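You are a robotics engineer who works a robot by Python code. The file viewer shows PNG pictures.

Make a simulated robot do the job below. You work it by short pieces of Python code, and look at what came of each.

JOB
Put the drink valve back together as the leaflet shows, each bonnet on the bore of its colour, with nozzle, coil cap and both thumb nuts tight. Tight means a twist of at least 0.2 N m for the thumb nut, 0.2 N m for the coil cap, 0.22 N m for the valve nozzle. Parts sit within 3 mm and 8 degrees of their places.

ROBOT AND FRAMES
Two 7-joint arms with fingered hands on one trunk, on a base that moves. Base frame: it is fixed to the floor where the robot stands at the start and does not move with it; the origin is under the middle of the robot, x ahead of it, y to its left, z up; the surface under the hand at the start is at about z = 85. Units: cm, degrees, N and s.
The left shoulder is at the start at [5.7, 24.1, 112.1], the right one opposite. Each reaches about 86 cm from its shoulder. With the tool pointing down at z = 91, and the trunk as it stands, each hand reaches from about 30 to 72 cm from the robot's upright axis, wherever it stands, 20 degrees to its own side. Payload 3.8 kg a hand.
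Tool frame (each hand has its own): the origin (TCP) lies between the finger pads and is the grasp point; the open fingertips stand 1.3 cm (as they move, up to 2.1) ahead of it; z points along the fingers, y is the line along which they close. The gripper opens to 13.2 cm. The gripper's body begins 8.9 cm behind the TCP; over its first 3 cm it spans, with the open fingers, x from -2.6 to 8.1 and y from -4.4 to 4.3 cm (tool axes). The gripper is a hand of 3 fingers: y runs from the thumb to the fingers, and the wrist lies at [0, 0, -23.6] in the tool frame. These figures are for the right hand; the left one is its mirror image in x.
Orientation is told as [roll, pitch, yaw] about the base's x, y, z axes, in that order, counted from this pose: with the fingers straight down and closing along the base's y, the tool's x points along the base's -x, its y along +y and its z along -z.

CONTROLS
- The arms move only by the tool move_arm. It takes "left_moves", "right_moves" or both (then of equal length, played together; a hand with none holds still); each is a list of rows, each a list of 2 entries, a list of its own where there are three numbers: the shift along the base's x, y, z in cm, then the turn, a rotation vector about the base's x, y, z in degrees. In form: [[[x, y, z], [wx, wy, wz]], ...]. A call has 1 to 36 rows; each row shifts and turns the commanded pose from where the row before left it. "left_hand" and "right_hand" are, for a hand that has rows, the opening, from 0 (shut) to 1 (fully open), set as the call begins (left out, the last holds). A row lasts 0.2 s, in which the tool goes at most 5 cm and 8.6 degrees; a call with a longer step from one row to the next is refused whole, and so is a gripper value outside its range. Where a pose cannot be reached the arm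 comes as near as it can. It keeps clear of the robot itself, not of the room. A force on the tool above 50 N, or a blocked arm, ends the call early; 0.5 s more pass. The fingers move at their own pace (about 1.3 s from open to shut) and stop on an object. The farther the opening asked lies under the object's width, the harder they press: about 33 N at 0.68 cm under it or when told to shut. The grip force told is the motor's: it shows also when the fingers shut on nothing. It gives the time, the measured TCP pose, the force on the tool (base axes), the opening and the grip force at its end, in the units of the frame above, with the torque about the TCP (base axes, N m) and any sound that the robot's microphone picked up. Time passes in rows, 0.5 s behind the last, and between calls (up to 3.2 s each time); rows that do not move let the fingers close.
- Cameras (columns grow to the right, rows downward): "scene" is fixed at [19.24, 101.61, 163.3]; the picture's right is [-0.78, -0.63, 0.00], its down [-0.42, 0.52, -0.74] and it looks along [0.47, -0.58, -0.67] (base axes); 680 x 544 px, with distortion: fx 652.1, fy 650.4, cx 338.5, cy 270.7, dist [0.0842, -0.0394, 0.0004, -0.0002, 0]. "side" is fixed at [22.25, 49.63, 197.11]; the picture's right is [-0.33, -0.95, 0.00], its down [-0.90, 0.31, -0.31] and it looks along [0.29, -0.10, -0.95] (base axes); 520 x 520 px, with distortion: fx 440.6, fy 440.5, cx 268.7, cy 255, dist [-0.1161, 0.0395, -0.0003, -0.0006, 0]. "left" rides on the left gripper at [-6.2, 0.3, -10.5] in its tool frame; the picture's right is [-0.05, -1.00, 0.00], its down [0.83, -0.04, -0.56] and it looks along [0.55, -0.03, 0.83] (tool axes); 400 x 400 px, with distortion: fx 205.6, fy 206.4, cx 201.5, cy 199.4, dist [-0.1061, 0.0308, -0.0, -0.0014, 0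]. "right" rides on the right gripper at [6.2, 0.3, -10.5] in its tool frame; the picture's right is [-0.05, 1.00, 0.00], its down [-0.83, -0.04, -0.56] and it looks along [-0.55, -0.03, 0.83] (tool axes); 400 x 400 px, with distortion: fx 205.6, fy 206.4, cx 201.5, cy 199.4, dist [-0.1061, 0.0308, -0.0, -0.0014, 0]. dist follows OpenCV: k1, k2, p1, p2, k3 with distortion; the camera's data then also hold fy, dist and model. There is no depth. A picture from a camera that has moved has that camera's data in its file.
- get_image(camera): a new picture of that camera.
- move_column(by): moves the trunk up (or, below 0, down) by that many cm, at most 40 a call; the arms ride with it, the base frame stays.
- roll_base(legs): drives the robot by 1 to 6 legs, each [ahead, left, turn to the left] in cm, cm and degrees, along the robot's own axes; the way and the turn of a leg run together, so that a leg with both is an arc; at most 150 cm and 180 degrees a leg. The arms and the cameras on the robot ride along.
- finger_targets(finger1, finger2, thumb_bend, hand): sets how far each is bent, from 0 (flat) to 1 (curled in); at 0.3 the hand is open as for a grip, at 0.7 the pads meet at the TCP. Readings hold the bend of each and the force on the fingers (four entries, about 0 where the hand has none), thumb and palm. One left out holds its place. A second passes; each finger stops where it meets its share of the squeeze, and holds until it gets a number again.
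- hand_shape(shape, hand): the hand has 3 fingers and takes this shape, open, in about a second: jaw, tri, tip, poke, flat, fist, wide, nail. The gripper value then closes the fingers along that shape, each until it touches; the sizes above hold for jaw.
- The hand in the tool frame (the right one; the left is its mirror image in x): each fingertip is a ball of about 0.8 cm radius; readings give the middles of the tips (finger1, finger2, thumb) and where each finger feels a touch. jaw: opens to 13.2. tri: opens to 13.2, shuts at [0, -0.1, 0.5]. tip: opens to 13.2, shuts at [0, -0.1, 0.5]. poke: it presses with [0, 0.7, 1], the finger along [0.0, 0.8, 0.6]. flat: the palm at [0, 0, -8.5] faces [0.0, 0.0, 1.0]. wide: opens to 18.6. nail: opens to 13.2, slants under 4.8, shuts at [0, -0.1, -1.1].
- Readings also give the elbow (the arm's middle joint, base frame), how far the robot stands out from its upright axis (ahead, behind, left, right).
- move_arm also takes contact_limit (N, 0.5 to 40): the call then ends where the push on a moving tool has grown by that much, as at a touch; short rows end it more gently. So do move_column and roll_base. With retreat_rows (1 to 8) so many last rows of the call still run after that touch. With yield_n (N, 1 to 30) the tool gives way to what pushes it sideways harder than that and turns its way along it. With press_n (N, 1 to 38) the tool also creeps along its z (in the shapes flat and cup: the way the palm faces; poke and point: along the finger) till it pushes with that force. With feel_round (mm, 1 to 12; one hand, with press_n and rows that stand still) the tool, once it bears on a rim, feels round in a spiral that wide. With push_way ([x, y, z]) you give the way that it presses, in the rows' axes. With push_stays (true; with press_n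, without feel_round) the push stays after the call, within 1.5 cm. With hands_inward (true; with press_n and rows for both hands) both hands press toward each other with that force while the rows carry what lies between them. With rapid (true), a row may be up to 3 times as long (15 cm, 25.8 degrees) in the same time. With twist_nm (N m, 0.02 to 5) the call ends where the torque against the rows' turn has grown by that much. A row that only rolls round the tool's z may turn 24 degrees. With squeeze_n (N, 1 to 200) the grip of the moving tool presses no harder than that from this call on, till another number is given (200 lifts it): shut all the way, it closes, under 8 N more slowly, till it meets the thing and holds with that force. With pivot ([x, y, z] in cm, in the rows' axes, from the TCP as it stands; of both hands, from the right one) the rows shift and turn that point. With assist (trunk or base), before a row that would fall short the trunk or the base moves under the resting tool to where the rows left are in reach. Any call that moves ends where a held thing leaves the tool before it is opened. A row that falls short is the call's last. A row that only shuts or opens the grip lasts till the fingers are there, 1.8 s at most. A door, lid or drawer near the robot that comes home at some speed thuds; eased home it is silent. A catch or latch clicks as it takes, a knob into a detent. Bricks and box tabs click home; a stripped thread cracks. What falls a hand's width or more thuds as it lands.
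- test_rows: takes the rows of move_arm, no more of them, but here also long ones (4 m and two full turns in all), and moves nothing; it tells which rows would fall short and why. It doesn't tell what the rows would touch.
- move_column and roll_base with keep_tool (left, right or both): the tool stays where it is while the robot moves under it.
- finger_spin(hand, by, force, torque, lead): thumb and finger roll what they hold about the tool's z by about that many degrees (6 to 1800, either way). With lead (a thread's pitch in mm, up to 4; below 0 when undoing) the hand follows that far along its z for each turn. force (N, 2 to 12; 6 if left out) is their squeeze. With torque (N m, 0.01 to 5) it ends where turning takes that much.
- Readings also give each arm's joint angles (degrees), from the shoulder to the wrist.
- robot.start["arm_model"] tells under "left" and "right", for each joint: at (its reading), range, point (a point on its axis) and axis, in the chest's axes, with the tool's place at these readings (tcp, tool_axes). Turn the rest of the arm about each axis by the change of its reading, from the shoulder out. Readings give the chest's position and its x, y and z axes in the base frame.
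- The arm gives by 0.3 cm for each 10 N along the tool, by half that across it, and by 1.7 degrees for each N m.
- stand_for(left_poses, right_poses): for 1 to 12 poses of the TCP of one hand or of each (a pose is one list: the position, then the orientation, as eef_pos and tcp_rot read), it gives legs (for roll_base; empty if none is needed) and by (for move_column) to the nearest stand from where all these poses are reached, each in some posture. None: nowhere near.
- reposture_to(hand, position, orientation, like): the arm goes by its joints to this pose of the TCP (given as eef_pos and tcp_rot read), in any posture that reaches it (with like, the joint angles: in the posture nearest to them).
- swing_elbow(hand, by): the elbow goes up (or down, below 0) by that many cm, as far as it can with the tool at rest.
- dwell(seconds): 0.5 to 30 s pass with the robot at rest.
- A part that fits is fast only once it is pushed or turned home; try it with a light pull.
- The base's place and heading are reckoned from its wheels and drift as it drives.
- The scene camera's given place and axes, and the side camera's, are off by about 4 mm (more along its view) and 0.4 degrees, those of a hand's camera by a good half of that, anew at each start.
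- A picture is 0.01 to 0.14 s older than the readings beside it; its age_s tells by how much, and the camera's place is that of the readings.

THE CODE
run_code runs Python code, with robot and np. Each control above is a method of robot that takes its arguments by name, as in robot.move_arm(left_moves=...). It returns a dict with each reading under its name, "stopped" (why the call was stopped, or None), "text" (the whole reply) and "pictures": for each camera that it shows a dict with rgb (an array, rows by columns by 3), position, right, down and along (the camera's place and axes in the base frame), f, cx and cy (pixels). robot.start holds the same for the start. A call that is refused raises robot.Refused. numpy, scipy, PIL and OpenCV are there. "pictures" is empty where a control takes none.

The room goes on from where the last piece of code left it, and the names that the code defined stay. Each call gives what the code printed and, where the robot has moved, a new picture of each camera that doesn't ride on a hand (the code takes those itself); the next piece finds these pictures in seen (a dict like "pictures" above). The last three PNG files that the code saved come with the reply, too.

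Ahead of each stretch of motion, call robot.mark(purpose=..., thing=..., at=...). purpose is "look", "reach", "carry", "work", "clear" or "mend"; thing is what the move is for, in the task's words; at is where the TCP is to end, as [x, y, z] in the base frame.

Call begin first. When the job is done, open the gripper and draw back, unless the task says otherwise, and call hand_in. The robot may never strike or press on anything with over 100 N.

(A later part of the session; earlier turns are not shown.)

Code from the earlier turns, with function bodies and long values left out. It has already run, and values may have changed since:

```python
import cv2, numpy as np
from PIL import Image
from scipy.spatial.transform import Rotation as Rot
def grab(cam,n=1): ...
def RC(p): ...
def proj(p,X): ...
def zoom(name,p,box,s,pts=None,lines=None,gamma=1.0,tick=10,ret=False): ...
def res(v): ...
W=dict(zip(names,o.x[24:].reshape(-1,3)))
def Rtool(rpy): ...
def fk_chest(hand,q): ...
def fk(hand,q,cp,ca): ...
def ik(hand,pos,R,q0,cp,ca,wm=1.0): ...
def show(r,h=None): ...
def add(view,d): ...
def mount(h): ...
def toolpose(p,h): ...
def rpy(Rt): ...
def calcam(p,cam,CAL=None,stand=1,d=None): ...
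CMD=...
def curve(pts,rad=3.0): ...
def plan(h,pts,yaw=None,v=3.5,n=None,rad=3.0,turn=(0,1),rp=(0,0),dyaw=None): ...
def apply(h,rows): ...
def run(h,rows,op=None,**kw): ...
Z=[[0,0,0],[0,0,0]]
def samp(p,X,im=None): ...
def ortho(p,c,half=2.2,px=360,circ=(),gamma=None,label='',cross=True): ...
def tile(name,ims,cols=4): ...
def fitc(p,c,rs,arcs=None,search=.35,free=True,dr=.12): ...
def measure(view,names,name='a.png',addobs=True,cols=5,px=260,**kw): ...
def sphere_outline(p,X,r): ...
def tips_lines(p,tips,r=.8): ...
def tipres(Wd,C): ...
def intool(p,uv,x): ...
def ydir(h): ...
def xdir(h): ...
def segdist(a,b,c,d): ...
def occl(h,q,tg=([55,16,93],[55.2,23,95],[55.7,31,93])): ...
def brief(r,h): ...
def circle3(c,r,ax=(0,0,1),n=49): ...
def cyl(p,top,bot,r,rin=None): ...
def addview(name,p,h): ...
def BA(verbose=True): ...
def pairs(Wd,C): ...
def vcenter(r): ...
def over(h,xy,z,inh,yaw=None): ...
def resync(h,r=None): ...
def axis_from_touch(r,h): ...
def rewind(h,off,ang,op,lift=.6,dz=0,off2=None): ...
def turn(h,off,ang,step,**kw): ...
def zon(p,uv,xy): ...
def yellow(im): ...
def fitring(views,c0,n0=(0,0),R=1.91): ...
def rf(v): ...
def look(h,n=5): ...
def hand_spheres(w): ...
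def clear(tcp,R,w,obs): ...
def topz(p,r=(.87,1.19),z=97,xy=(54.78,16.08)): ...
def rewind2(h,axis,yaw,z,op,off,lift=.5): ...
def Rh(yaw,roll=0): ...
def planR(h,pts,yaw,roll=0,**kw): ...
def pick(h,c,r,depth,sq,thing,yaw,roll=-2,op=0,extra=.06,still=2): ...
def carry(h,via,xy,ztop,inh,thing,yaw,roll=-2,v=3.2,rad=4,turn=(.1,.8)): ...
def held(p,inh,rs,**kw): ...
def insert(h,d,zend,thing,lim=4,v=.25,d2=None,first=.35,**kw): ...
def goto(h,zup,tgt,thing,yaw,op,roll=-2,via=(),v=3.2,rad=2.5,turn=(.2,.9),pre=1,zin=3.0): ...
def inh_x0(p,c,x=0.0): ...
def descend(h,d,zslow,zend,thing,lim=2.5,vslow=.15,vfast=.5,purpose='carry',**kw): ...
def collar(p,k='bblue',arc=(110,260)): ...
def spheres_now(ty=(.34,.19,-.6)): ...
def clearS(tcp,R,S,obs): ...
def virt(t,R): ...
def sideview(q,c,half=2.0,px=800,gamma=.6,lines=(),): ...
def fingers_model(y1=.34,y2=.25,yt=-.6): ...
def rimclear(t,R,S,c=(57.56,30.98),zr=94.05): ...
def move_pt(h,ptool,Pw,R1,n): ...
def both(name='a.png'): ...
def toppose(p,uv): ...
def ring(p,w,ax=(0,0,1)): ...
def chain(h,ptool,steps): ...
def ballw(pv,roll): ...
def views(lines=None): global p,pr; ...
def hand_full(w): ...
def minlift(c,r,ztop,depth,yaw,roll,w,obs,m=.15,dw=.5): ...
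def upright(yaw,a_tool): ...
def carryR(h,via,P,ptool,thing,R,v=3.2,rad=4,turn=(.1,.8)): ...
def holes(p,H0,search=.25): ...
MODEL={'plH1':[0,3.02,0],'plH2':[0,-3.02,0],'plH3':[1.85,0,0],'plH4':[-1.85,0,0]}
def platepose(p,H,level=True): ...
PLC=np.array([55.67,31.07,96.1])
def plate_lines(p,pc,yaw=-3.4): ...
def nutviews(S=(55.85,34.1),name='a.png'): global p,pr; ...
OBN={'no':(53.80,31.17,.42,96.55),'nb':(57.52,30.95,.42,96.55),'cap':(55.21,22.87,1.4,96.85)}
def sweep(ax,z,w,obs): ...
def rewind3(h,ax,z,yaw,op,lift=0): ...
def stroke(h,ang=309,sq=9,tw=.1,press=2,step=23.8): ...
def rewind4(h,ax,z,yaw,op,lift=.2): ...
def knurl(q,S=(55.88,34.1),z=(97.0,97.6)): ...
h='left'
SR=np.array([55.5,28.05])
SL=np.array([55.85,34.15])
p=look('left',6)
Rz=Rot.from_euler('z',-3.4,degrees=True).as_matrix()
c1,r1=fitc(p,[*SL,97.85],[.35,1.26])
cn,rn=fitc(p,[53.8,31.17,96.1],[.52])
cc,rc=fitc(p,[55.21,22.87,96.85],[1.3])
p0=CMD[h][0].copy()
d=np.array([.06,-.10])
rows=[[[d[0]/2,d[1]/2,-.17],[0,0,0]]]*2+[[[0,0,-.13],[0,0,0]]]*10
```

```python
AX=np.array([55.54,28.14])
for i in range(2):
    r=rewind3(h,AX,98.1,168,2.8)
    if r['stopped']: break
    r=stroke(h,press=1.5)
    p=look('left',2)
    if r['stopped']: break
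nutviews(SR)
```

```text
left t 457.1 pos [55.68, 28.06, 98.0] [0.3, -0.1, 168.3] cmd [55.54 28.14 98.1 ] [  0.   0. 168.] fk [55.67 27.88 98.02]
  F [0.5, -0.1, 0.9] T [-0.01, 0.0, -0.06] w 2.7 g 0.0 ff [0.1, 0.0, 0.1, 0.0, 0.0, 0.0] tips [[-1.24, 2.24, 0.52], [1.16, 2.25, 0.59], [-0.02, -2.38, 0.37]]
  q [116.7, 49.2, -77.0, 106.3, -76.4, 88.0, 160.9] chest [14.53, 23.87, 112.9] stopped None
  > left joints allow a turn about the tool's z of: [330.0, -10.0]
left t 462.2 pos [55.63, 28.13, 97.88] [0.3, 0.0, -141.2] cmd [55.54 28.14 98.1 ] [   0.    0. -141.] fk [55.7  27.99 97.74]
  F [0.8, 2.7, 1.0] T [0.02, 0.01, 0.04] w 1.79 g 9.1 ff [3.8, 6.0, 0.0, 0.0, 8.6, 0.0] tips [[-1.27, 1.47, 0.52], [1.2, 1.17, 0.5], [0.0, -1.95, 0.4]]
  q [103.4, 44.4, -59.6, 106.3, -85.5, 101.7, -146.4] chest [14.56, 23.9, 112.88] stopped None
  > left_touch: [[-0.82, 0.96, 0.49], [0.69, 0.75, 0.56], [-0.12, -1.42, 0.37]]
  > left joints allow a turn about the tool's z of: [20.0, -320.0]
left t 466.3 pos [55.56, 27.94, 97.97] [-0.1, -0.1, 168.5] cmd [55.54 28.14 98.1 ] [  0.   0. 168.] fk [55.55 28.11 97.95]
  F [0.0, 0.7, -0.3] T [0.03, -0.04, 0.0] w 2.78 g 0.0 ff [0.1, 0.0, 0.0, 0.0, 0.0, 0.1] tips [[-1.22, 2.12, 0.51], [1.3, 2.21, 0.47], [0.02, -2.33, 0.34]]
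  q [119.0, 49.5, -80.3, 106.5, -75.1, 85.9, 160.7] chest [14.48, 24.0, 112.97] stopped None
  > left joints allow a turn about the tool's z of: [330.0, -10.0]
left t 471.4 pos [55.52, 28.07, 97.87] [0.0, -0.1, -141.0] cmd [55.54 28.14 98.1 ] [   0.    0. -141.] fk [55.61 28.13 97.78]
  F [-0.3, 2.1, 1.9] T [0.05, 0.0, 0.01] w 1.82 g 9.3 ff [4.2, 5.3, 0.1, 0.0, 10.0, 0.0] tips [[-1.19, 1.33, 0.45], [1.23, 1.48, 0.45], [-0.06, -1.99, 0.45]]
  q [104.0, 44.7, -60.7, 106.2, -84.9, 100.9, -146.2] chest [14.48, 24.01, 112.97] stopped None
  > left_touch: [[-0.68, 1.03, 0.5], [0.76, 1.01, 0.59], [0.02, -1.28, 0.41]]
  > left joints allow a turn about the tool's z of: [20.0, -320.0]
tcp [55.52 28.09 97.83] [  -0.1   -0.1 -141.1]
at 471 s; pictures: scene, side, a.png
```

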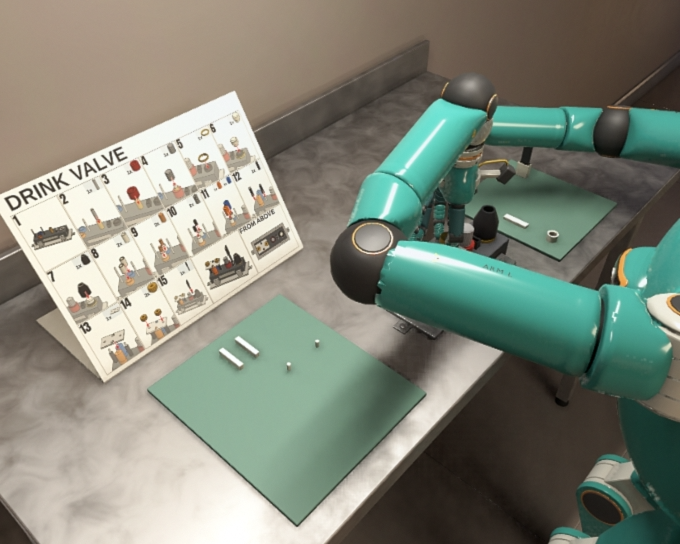

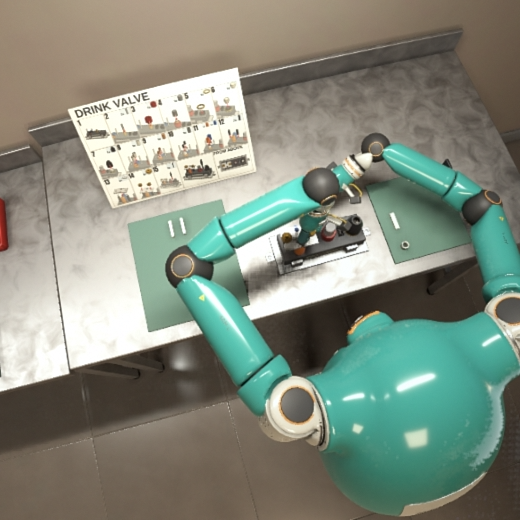

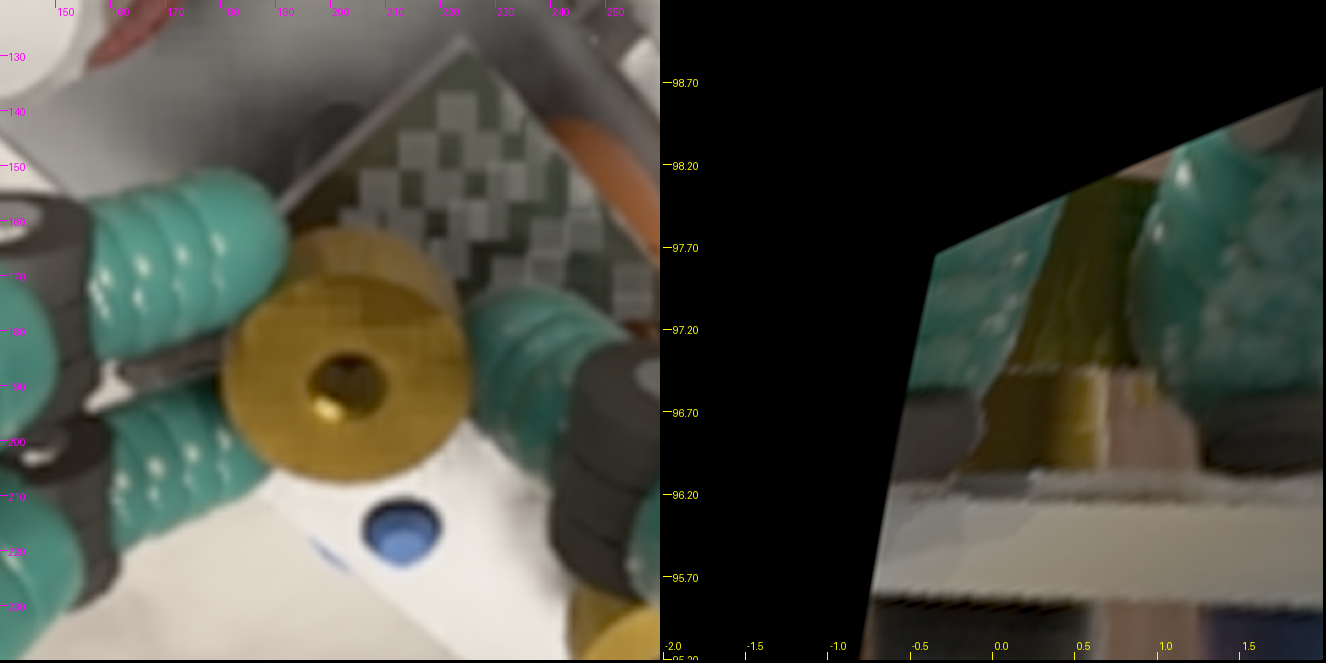

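```python
r=rewind3(h,AX,98.1,168,2.8)
if not r['stopped']:
    r=stroke(h,press=1.5)
    p=look('left',2)
if not r['stopped']:
    r=rewind4(h,AX,97.98,168,2.8,lift=.15)
    if not r['stopped']: r=stroke(h,sq=12,tw=.1,press=1.2,step=18)
nutviews(SR)
```

```text
left t 475.5 pos [55.57, 28.16, 97.9] [0.1, 0.0, 168.4] cmd [55.54 28.14 98.1 ] [  0.   0. 168.] fk [55.61 28.19 97.94]
  F [-0.1, -0.7, -0.2] T [0.0, 0.03, 0.03] w 2.65 g 0.1 ff [0.1, 0.0, 0.0, 0.0, 0.0, 0.1] tips [[-1.24, 2.14, 0.48], [1.16, 2.25, 0.54], [-0.03, -2.33, 0.36]]
  q [114.4, 48.8, -74.5, 106.5, -77.9, 90.0, 161.6] chest [14.48, 24.0, 113.0] stopped None
  > left joints allow a turn about the tool's z of: [330.0, -10.0]
left t 480.7 pos [55.47, 28.33, 97.8] [0.0, -0.1, -141.2] cmd [55.54 28.14 98.1 ] [   0.    0. -141.] fk [55.52 28.27 97.83]
  F [-1.7, 1.7, 0.5] T [0.01, 0.05, 0.06] w 1.79 g 9.1 ff [4.7, 3.8, 0.1, 0.0, 10.4, 0.0] tips [[-1.19, 1.54, 0.51], [1.15, 1.51, 0.49], [-0.09, -1.9, 0.46]]
  q [102.6, 44.2, -58.9, 106.4, -85.7, 102.4, -146.2] chest [14.47, 24.02, 113.01] stopped None
  > left_touch: [[-0.9, 1.11, 0.48], [0.81, 0.95, 0.46], [-0.03, -1.24, 0.39]]
  > left joints allow a turn about the tool's z of: [20.0, -320.0]
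left t 484.3 pos [55.69, 27.86, 97.95] [-0.1, 0.3, 168.8] cmd [55.54 28.14 97.98] [ -0.   0. 168.] fk [55.66 27.95 97.82]
  F [-0.3, 0.6, 0.1] T [0.0, -0.02, -0.02] w 2.92 g 0.0 ff [0.0, 0.1, 0.0, 0.0, 0.0, 0.0] tips [[-1.2, 2.21, 0.53], [1.18, 2.25, 0.5], [0.01, -2.3, 0.36]]
  q [117.6, 49.1, -78.8, 106.3, -76.2, 86.9, 161.2] chest [14.43, 23.91, 112.96] stopped None
  > left joints allow a turn about the tool's z of: [330.0, -10.0]
left t 490.2 pos [55.87, 28.24, 97.63] [0.0, 0.4, -123.0] cmd [55.54 28.14 97.98] [   0.    0. -141.] fk [55.73 28.21 97.58]
  F [0.6, 2.5, 0.7] T [-0.04, 0.01, -0.06] w 1.91 g 11.8 ff [7.2, 5.8, 0.0, 0.0, 10.4, 0.0] tips [[-1.24, 1.42, 0.59], [1.22, 1.07, 0.42], [-0.02, -2.02, 0.39]]
  q [104.0, 44.8, -61.2, 106.1, -85.2, 100.8, -128.5] chest [14.42, 23.92, 112.96] stopped stopped in row 19 (left hand): the torque grew by the amount asked; the commanded pose is now the measured one
  > left_touch: [[-0.85, 0.92, 0.44], [0.76, 0.76, 0.39], [0.01, -1.4, 0.42]]
  > left joints allow a turn about the tool's z of: [40.0, -300.0]
  > stopped in row 19 (left hand): the torque grew by the amount asked; the commanded pose is now the measured one
tcp [55.75 28.23 97.62] [   0.1    0.4 -123.1]
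at 490 s; pictures: scene, side, a.png
```

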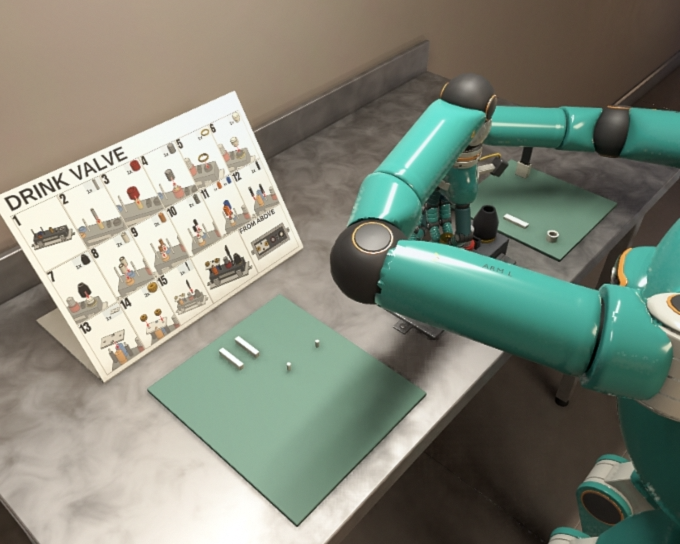

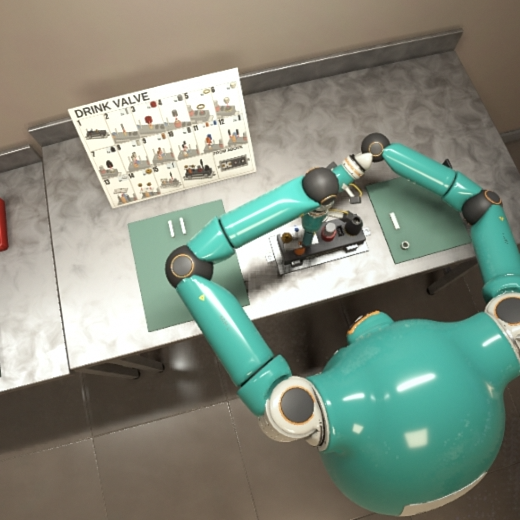

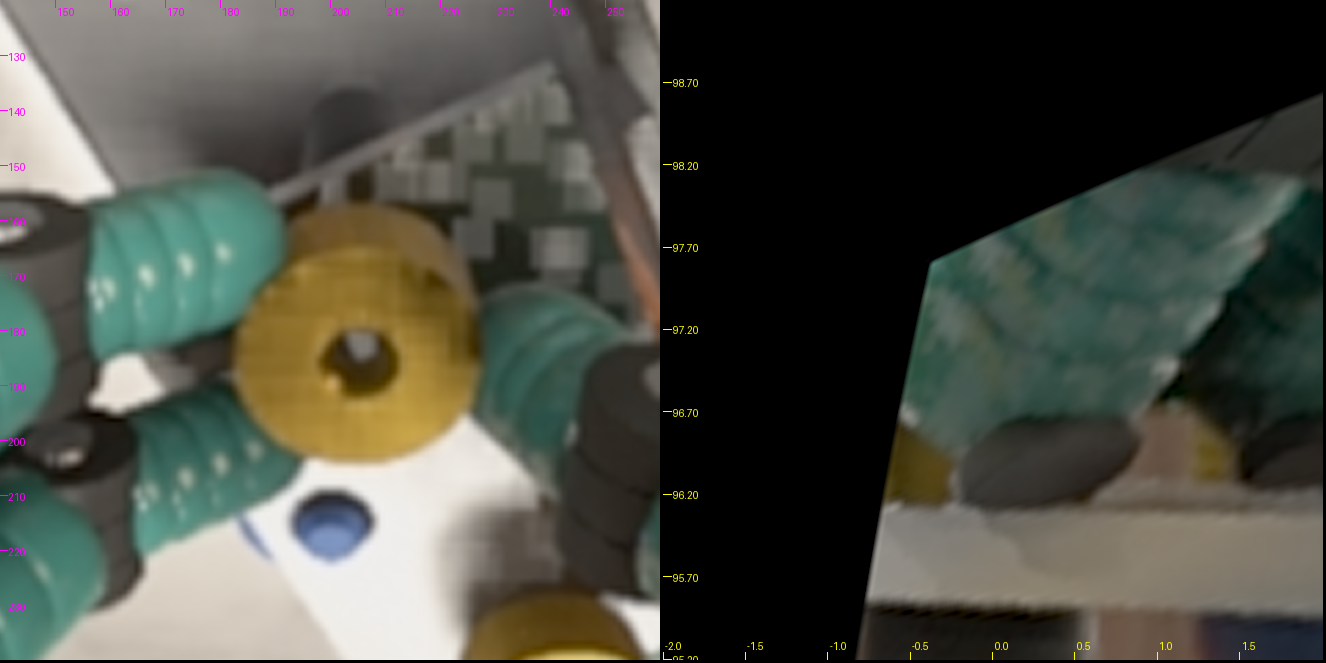

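```python
r=rewind4(h,AX,97.95,70,2.8,lift=.2)
if not r['stopped']:
    r=run(h,[Z]*2+[[[0,0,0],[0,0,-5]]]*10+[Z]*3,op=0,squeeze_n=32,twist_nm=.4)
    print([l for l in r['text'].split('\n') if 'torque' in l or 'sound' in l or 'heard' in l])
keep=[CMD[h][0].copy(),CMD[h][1].copy()]
nutviews(SR); CMD[h]=keep
```

```text
left t 492.8 pos [55.5, 28.13, 98.05] [0.0, 0.1, 70.3] cmd [55.54 28.14 97.95] [ 0.  0. 70.] fk [55.41 27.99 98.11]
  F [-1.4, 0.0, -0.2] T [-0.03, 0.0, -0.01] w 2.33 g 0.0 ff [0.0, 0.8, 0.0, 0.0, 0.2, 0.1] tips [[-1.19, 1.89, 0.5], [1.21, 1.52, 0.35], [0.0, -2.22, 0.34]]
  q [113.8, 48.6, -73.8, 106.7, -78.2, 90.3, 63.8] chest [14.4, 23.93, 113.14] stopped None
  > left_touch: [-, [0.65, 0.99, 0.41], -]
  > left joints allow a turn about the tool's z of: [230.0, -110.0]
left t 497.9 pos [55.33, 27.92, 97.93] [0.2, 0.3, 20.3] cmd [55.54 28.14 97.95] [ 0.  0. 20.] fk [55.4  27.91 97.94]
  F [-5.1, -0.7, 0.6] T [0.01, -0.02, 0.09] w 1.77 g 31.9 ff [19.5, 17.6, 0.0, 0.0, 28.0, 0.0] tips [[-1.19, 1.63, 0.49], [1.23, 1.14, 0.39], [-0.05, -1.71, 0.32]]
  q [112.4, 47.9, -71.3, 106.5, -78.9, 92.6, 14.4] chest [14.59, 23.89, 112.88] stopped None
  > left_mean force: [-5.4, -1.41, 0.15]
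  > left_touch: [[-0.97, 1.16, 0.53], [0.82, 0.85, 0.41], [-0.07, -1.24, 0.25]]
  > right_mean force: [-0.12, 0.13, -0.11]
  > left joints allow a turn about the tool's z of: [180.0, -160.0]
['left_torque: [0.01, -0.02, 0.09]', 'right_torque: [-0.01, 0.04, 0.0]']
tcp [55.29 27.93 97.95] [ 0.2  0.3 20.5]
at 498 s; pictures: scene, side, a.png
```

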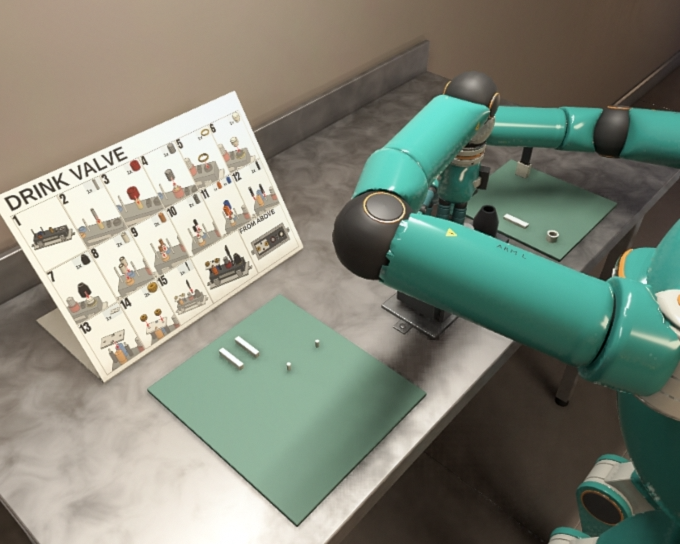

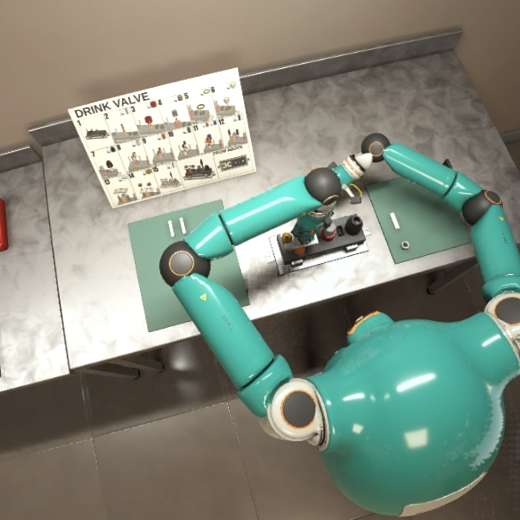

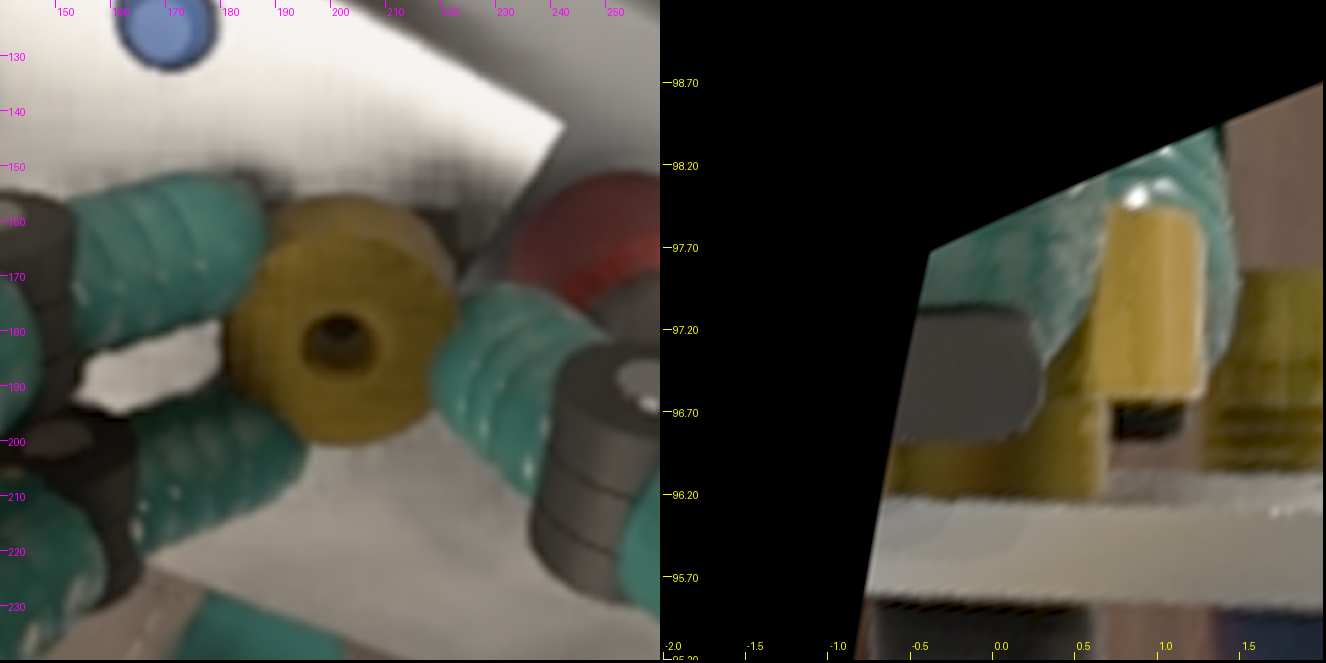

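```python
g=robot.get_image(camera='left'); print(g.keys()); print(g['text'][:1500])
```

```text
dict_keys(['stopped', 'text', 'taken', 'pictures'])
taken
at 498 s; pictures: none, as the robot has not moved
```

```python
def tq(n=3):
    T=[];F=[]
    for i in range(n):
        r=robot.dwell(seconds=.5); T.append(r['left_torque']); F.append(r['left_mean force'])
    print('T',np.array(T)[:,2],'mean',np.mean(T,0).round(3),'F',np.mean(F,0).round(1)); return r
piv=CMD[h][1]@np.array([-.1,.0,0])
r=run(h,[[[-.04,-.015,0],[0,0,-4]]]*3+[[[0,0,0],[0,0,-4]]]*9+[Z]*2,pivot=piv.tolist(),twist_nm=.3)
_=tq(2)
keep=[CMD[h][0].copy(),CMD[h][1].copy()]
nutviews(SR); CMD[h]=keep
```

```text
left t 502.0 pos [54.76, 28.19, 97.99] [-0.1, 0.6, -28.0] cmd [55.42 28.1  97.95] [ -0.   0. -28.] fk [54.89 28.17 97.86]
  F [-10.9, 2.0, -0.4] T [0.08, 0.03, 0.07] w 1.55 g 31.9 ff [22.8, 9.5, 0.1, 0.0, 26.4, 0.1] tips [[-1.19, 1.87, 0.5], [1.12, 0.22, 0.12], [0.0, -1.47, 0.38]]
  q [110.3, 47.6, -68.9, 107.2, -79.9, 94.6, -33.3] chest [14.39, 23.89, 112.89] stopped None
  > left_mean force: [-11.39, 1.64, 0.13]
  > left_touch: [[-1.0, 1.49, 0.5], [0.61, 0.43, 0.28], [-0.2, -1.0, 0.3]]
  > right_mean force: [0.16, -0.33, 0.21]
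  > left joints allow a turn about the tool's z of: [140.0, -210.0]
T [0.1 0.1] mean [ 0.1   -0.015  0.1  ] F [-11.4   1.6   0.1]
tcp [54.79 28.23 97.96] [  0.    0.7 -28. ]
at 503 s; pictures: scene, side, a.png
```

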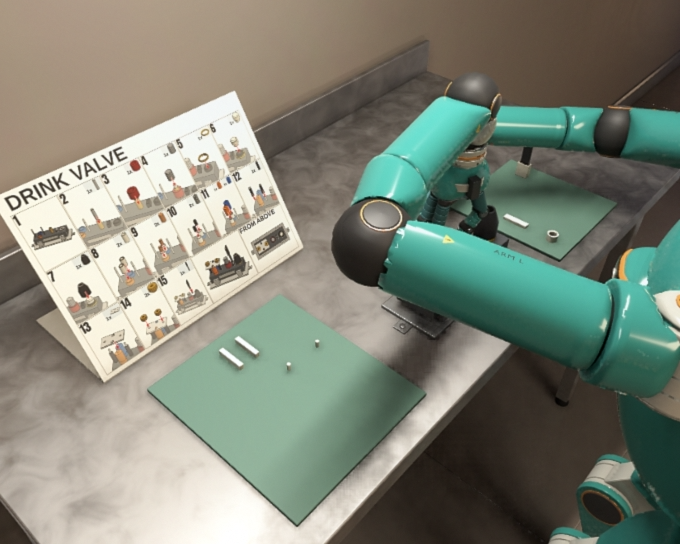

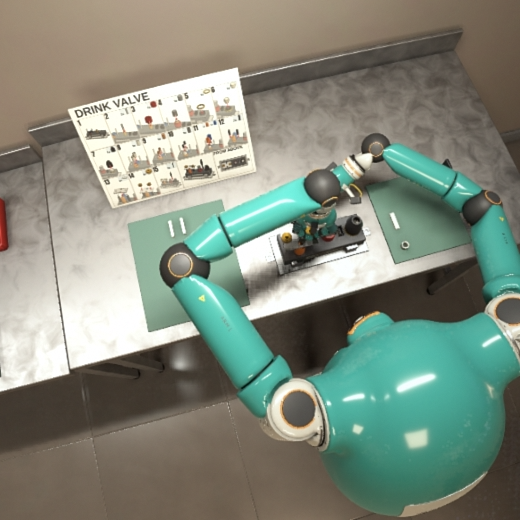

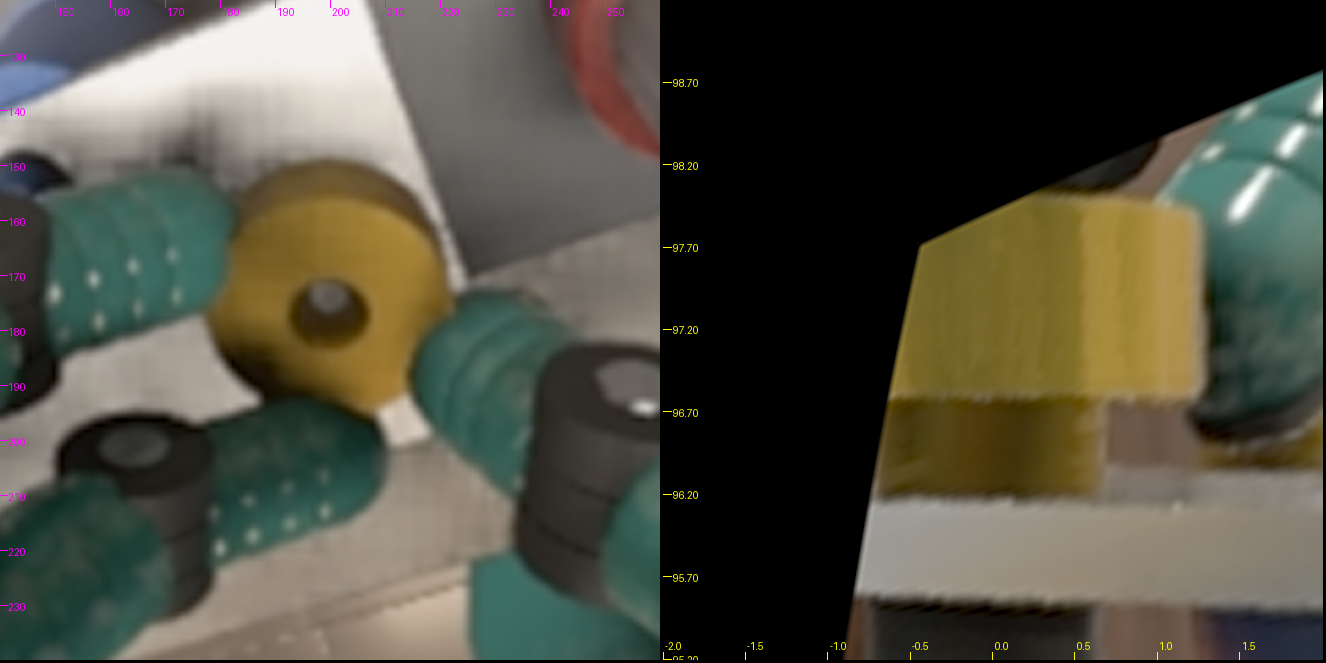

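```python
AX2=np.array([55.5,28.085])
robot.mark(purpose='mend',thing='thumb nut',at=[55.6,28.0,97.9])
R=CMD[h][1]; print(CMD[h][0],rpy(R))
tgt=np.r_[AX2,97.93]-R@np.array([.13,.05,0])
r=run(h,[Z,[(tgt-CMD[h][0]).tolist(),[0,0,0]],Z],op=2.9)
keep=[CMD[h][0].copy(),CMD[h][1].copy()]
nutviews(SR); CMD[h]=keep
c4,r4=fitc(p,[*AX2,97.9],[.36,1.26]); print(c4.round(2),r4.round(2),'in tool',(p['Rt'].T@(c4-p['tcp'])).round(2))
```

```text
[55.42  28.095 97.95 ] [ -0.   0. -28.]
left t 505.5 pos [55.69, 27.96, 97.86] [-0.3, -0.1, -28.0] cmd [55.59 27.98 97.93] [ -0.   0. -28.] fk [55.41 27.94 97.92]
  F [0.4, -1.0, -0.1] T [-0.01, 0.0, 0.0] w 3.04 g 0.0 ff [0.0, 0.0, 0.0, 0.1, 0.0, 0.0] tips [[-1.19, 2.37, 0.58], [1.14, 2.25, 0.51], [0.05, -2.31, 0.47]]
  q [110.3, 47.3, -68.7, 106.4, -80.5, 94.4, -33.9] chest [14.4, 23.94, 112.88] stopped None
  > left joints allow a turn about the tool's z of: [140.0, -210.0]
tcp [55.47 27.99 97.93] [ -0.1   0.1 -28.1]
[55.45 28.06 97.9 ] [0.39 1.26] in tool [0.05 0.05 0.03]
at 506 s; pictures: scene, side, a.png
```

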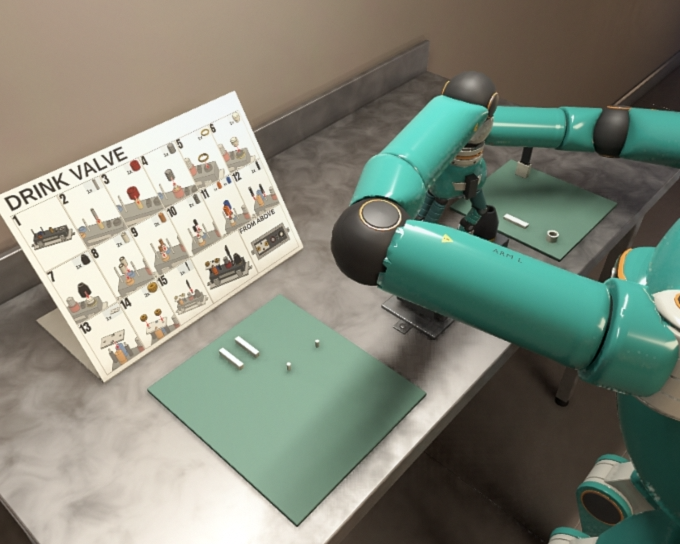

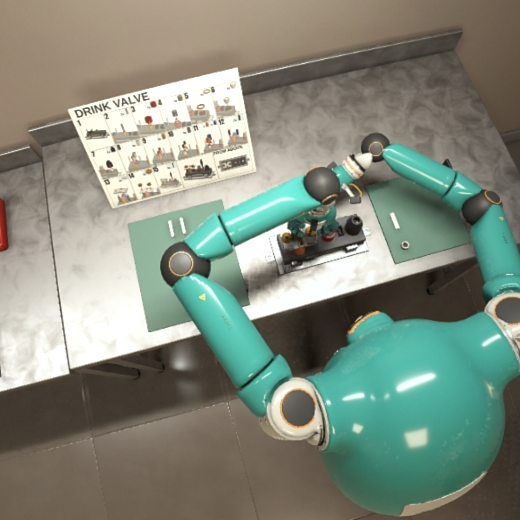

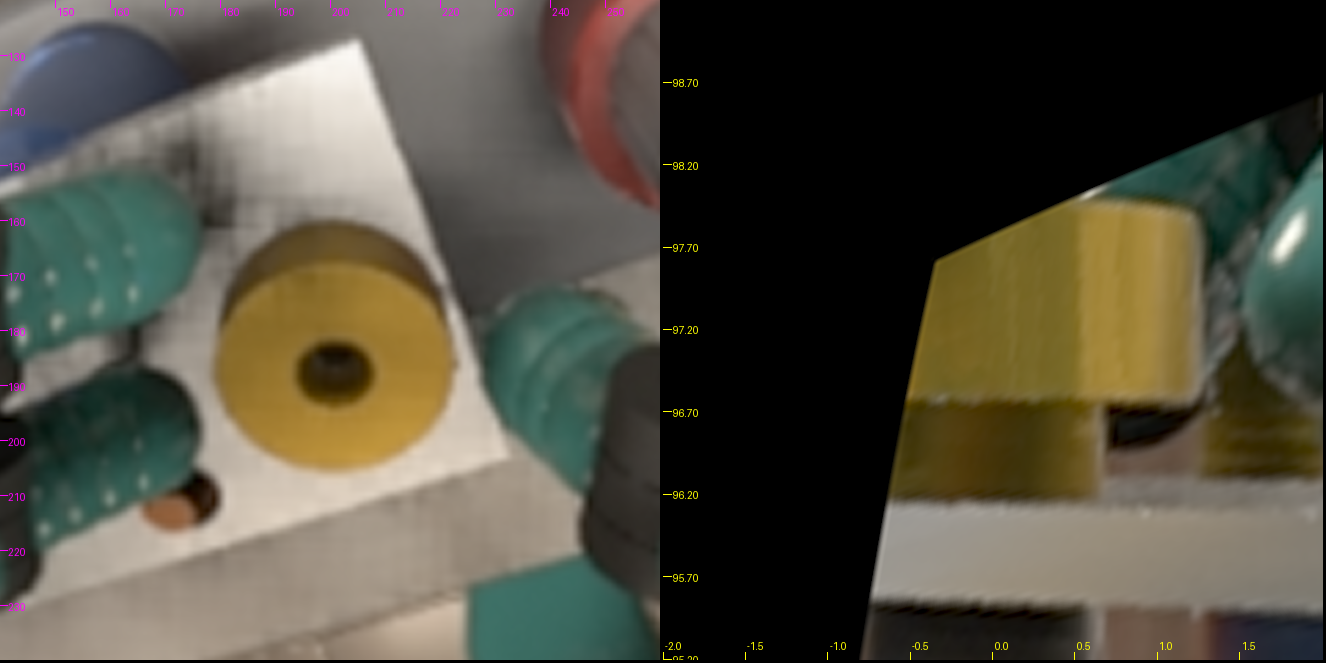

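```python
robot.mark(purpose='work',thing='thumb nut',at=[55.6,28.0,97.9])
R=CMD[h][1]; sh=-R@np.array([.12,0,0]); piv=R@np.array([.15,.05,0])
r=run(h,[[sh.tolist(),[0,0,0]],Z,Z]+[[[0,0,0],[0,0,-6]]]*6+[Z]*2,op=0,squeeze_n=32,twist_nm=.36,pivot=piv.tolist())
keep=[CMD[h][0].copy(),CMD[h][1].copy()]
nutviews(SR); CMD[h]=keep
```

```text
left t 509.4 pos [55.41, 27.82, 97.86] [-0.1, -0.2, -63.4] cmd [55.7  27.92 97.93] [ -0.  -0. -64.] fk [55.42 27.73 97.85]
  F [-0.6, -2.6, 0.1] T [0.03, -0.03, 0.36] w 1.78 g 32.1 ff [16.0, 25.9, 0.1, 0.0, 30.1, 0.0] tips [[-1.19, 1.06, 0.29], [1.2, 1.68, 0.53], [0.03, -1.54, 0.32]]
  q [108.6, 46.4, -66.5, 106.2, -81.7, 96.0, -68.8] chest [14.4, 23.92, 112.88] stopped None
  > left_mean force: [-0.71, -2.67, -0.05]
  > left_touch: [[-0.82, 0.78, 0.31], [0.86, 1.34, 0.53], [0.06, -1.21, 0.34]]
  > right_mean force: [-0.03, -0.37, -0.15]
  > left joints allow a turn about the tool's z of: [100.0, -240.0]
tcp [55.39 27.75 97.86] [ -0.2  -0.2 -63.3]
at 509 s; pictures: scene, side, a.png
```

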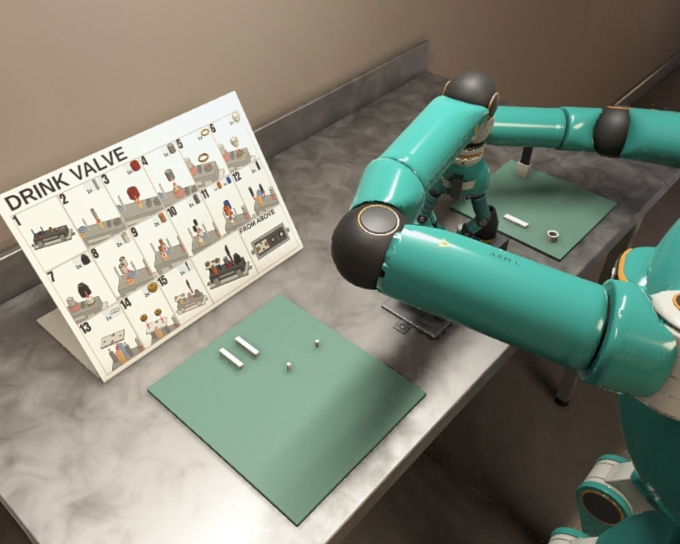

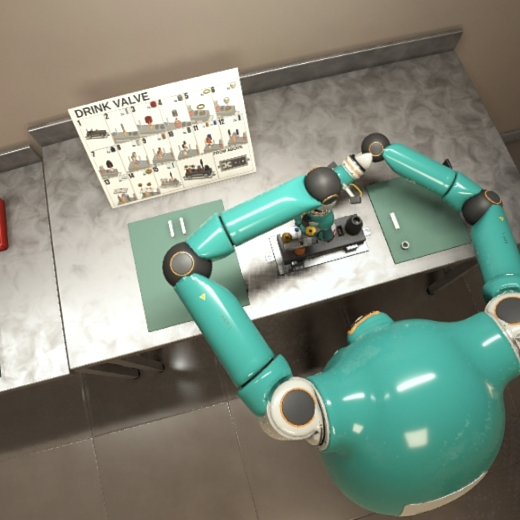

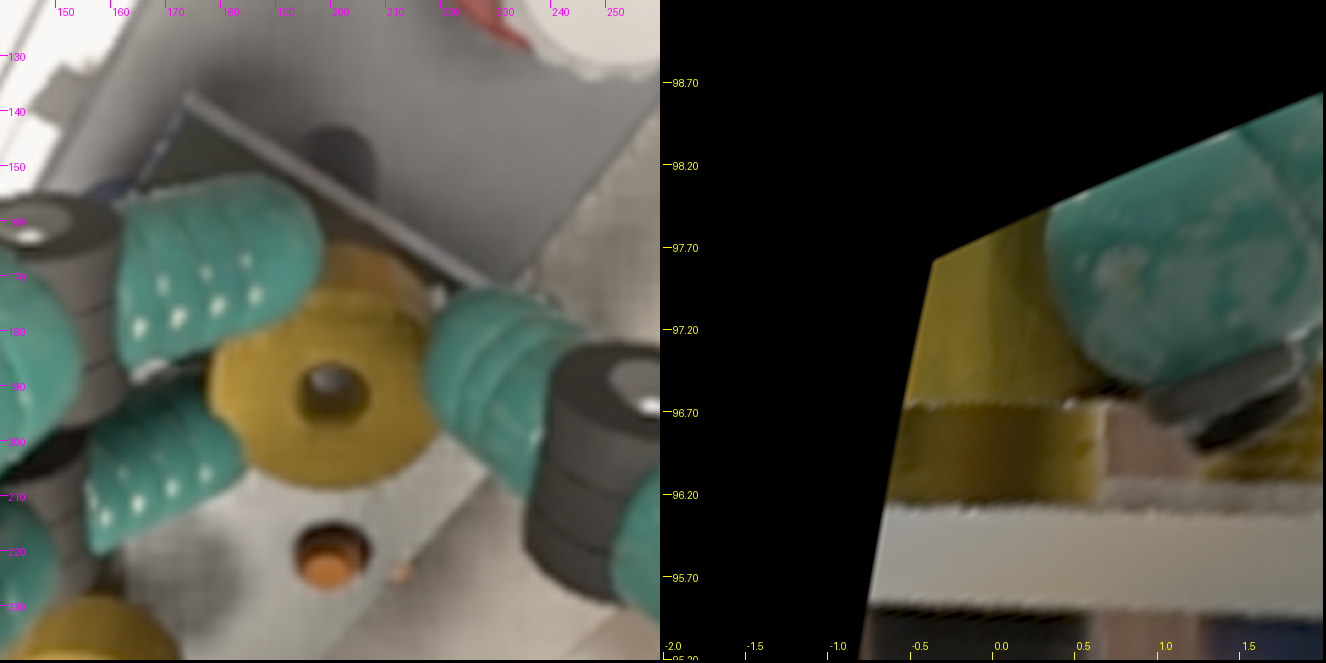

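```python
import linecache
fn=turn.__code__.co_filename; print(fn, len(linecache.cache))
ks=[k for k in linecache.cache if k[:5]==fn[:5]]
print(ks[:5],len(ks))
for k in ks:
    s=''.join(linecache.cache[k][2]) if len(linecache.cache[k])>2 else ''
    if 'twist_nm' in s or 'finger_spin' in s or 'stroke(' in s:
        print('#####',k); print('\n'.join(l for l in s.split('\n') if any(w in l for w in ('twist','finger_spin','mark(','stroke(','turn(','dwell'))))
```

```text
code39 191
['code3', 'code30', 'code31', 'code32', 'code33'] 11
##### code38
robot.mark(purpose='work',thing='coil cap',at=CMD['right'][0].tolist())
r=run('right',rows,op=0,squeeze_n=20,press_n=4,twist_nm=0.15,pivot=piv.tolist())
at 509 s; pictures: none, as the robot has not moved
```

```python
h='left'
tgt=np.array([64,46,104.])
robot.mark(purpose='clear',thing='thumb nut',at=tgt.tolist())
p0=CMD[h][0].copy()
rows=[Z]+plan(h,[np.r_[p0[:2],102.5],tgt],yaw=-5,v=3.2,rad=2.2,turn=(.2,1))
t=robot.test_rows(left_moves=rows)['text']; assert 'every row is in reach' in t,t
r=run(h,rows,op=2.9)
pr=look('right',8); p=look('left',6)
tile('a.png',[sideview(pr,[*SR,97.0],2.0,600,gamma=.6),sideview(pr,[*SL,97.0],2.0,600,gamma=.6),zoom('',p,(0,0,400,400),1.5,gamma=.7,ret=True)])
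print({k:np.round(v,2) for k,v in W.items() if 'lev' in k or 'slot' in k})
```

```text
left t 513.1 pos [63.8, 45.94, 104.04] [0.1, -0.1, -4.7] cmd [ 64.  46. 104.] [ 0.  0. -5.] fk [ 63.82  46.17 103.98]
  F [-0.6, -0.3, -0.4] T [-0.02, -0.02, -0.03] w 2.94 g 0.0 ff [0.0, 0.1, 0.0, 0.1, 0.0, 0.1] tips [[-1.21, 2.17, 0.43], [1.17, 2.2, 0.71], [0.02, -2.43, 0.36]]
  q [108.5, 68.1, -65.5, 93.7, -77.8, 101.7, -42.4] chest [14.45, 24.07, 113.03] stopped None
  > left joints allow a turn about the tool's z of: [130.0, -220.0]
{'lever': array([ 61.01, -12.66,  98.33]), 'slot': array([54.85, 19.71, 92.77])}
at 513 s; pictures: scene, side, a.png
```

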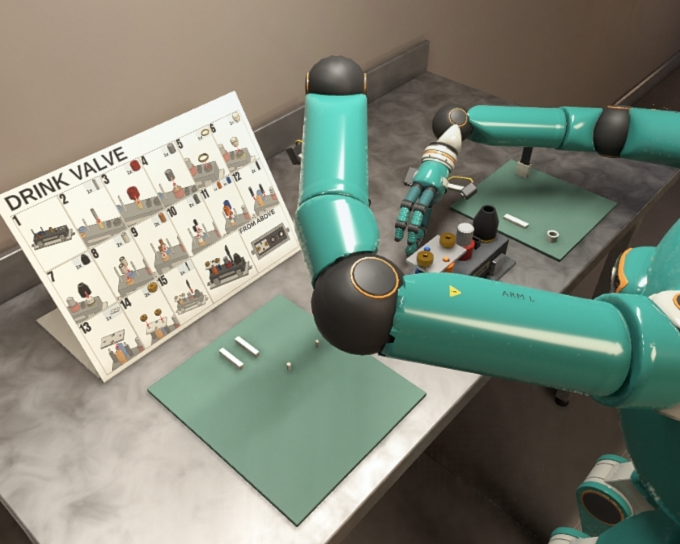

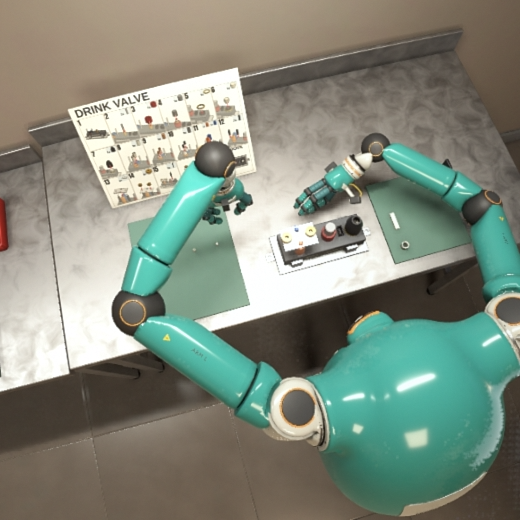

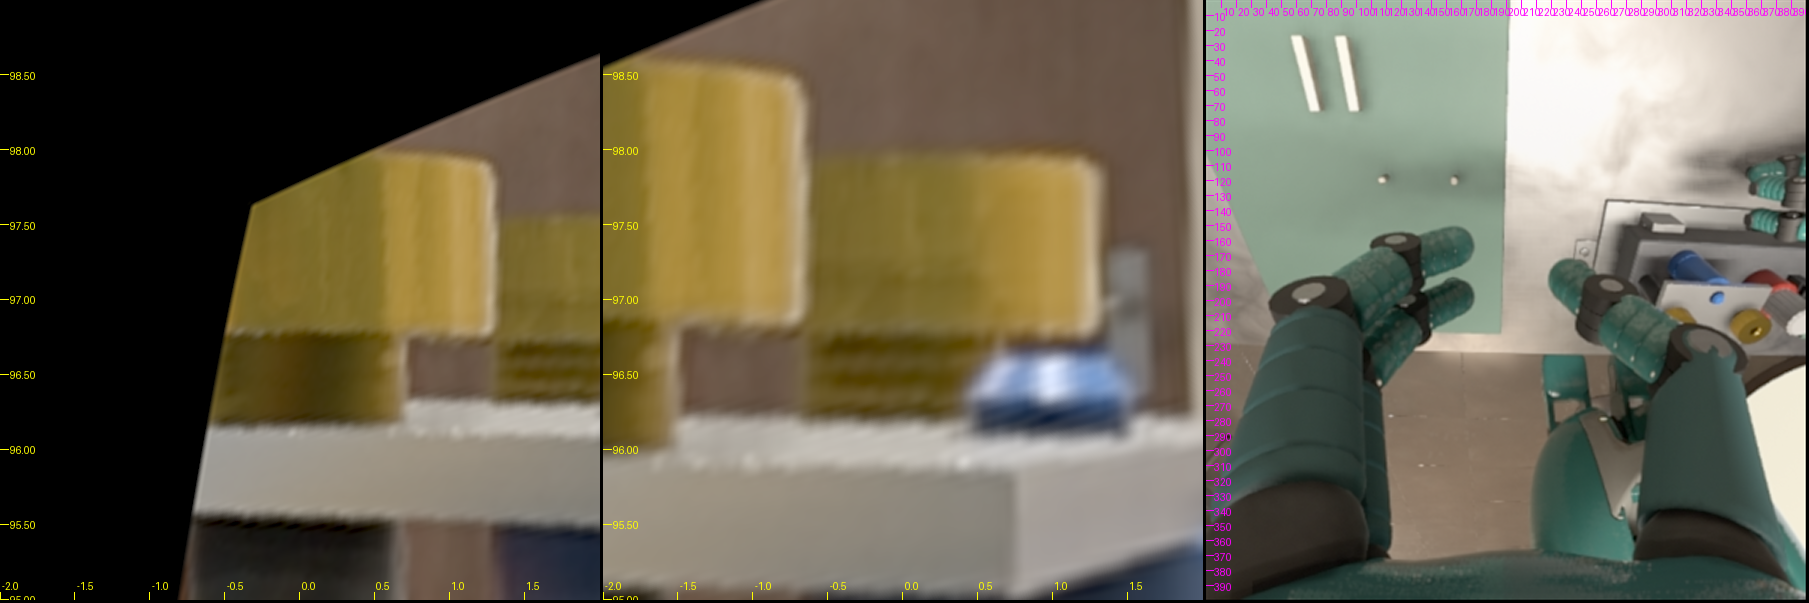

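```python
sc=calcam(grab('scene',10),'scene'); sd=calcam(grab('side',10),'side')
print(proj(sc,[[61,-12.6,98.25],[61,-12.6,85.85]]),proj(sd,[[61,-12.6,98.25]]))
tile('a.png',[zoom('',sc,(195,215,305,300),7,gamma=.9,ret=True),zoom('',sc,(495,110,560,195),7,gamma=.6,ret=True),zoom('',sd,(410,145,480,230),7,gamma=.6,ret=True)])
```

```text
[[534.321 121.995]
 [521.662 174.975]] [[448.699 163.416]]
at 513 s; pictures: none, as the robot has not moved
```

```python
ims=[zoom('',sc,(195,215,305,300),6,gamma=.9,ret=True),zoom('',sc,(495,110,560,195),6,gamma=.6,ret=True),zoom('',sd,(410,145,480,230),6,gamma=.6,ret=True)]
print([np.shape(i) for i in ims]); tile('b.png',ims); print(Image.open('b.png').size)
```

```text
[(510, 660, 3), (510, 390, 3), (510, 420, 3)]
(1989, 513)
at 513 s; pictures: b.png
```

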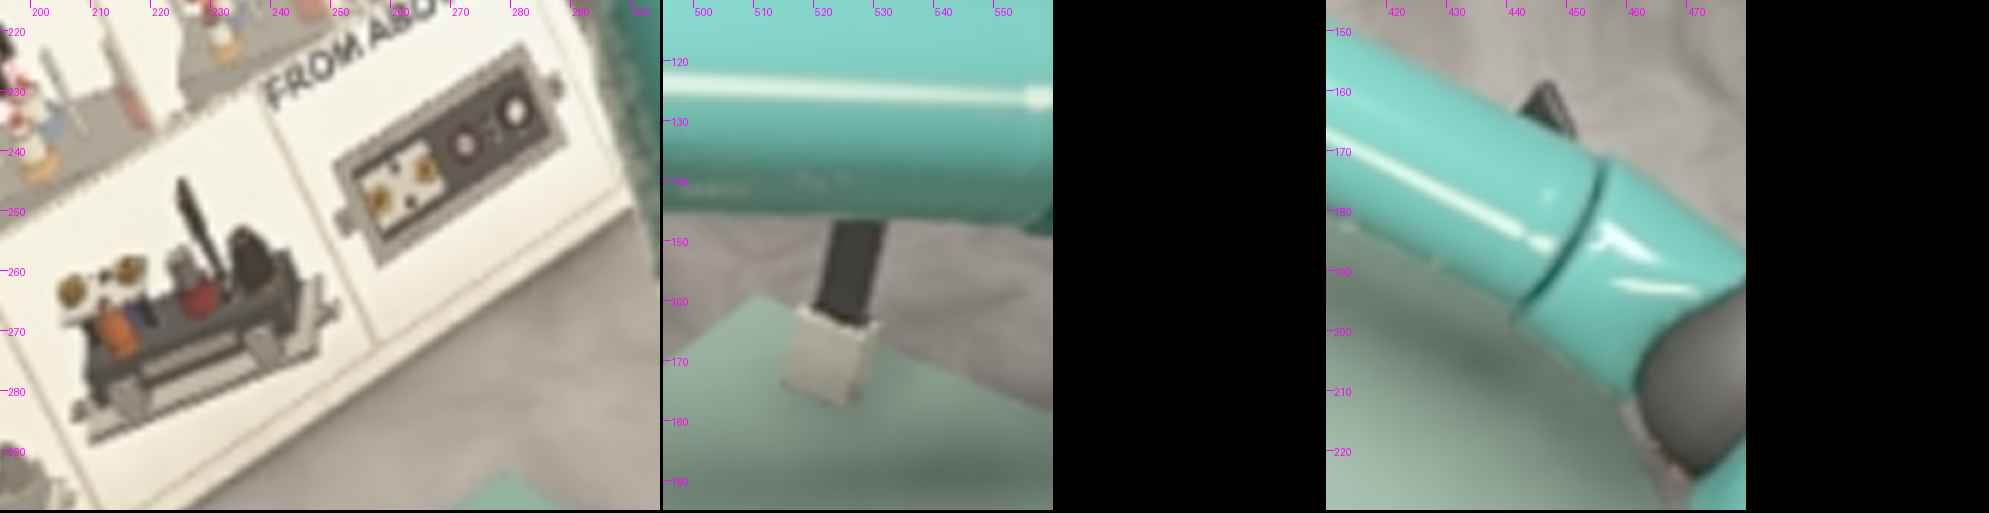

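```python
h='right'
pr=look('right',3)
tgt=np.array([61.03,-12.65,101.3])
robot.mark(purpose='reach',thing='lever',at=tgt.tolist())
rows=plan(h,[[64.8,17,95],[64.5,0,103],[61.6,-10.5,102.6],tgt],yaw=-4,v=3.4,rad=3,turn=(.2,.85))
t=robot.test_rows(right_moves=rows)['text']; assert 'every row is in reach' in t,t
print(len(rows))
r=run(h,rows,op=3.0)
p=look('right',10); sc=calcam(grab('scene',10),'scene'); sd=calcam(grab('side',10),'side')
print(p['tcp'],rpy(p['Rt']))
def lever_lines(q,top,yaw,R=None):
    Rz=Rot.from_euler('z',yaw,degrees=True).as_matrix() if R is None else R
    prof=[(1.7,0),(1.7,-4.7),(.9,-4.7),(.9,-12.4),(-.9,-12.4),(-.9,-4.7),(-1.7,-4.7),(-1.7,0),(1.7,0)]
    return [proj(q,[np.array(top)+Rz@[x,y,z] for x,z in prof]) for y in(-.25,.25)]
LT=np.array([61.0,-12.62,98.25])
tile('a.png',[zoom('',p,(160,100,250,210),7,gamma=.55,ret=True),zoom('',p,(160,100,250,210),7,lines=lever_lines(p,LT,-4),gamma=.55,ret=True),zoom('',sc,(490,90,570,190),7.7,lines=lever_lines(sc,LT,-4),gamma=.6,ret=True)])
```

```text
15
right t 516.5 pos [60.92, -12.7, 101.36] [0.3, 0.1, -3.8] cmd [ 61.03 -12.65 101.3 ] [ 0.  0. -4.] fk [ 60.99 -12.57 101.31]
  F [-0.7, 0.6, 0.2] T [-0.01, 0.02, 0.01] w 2.98 g 0.0 ff [0.1, 0.1, 0.0, 0.0, 0.1, 0.0] tips [[1.15, 2.26, 0.62], [-1.25, 2.34, 0.59], [0.02, -2.41, 0.34]]
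  q [89.9, 85.4, -52.1, 96.9, 99.5, -101.7, -51.1] chest [14.45, 24.06, 113.01] stopped None
  > right joints allow a turn about the tool's z of: [220.0, -120.0]
[ 60.898 -12.682 101.347] [ 0.222  0.108 -3.908]
at 517 s; pictures: scene, side, a.png
```

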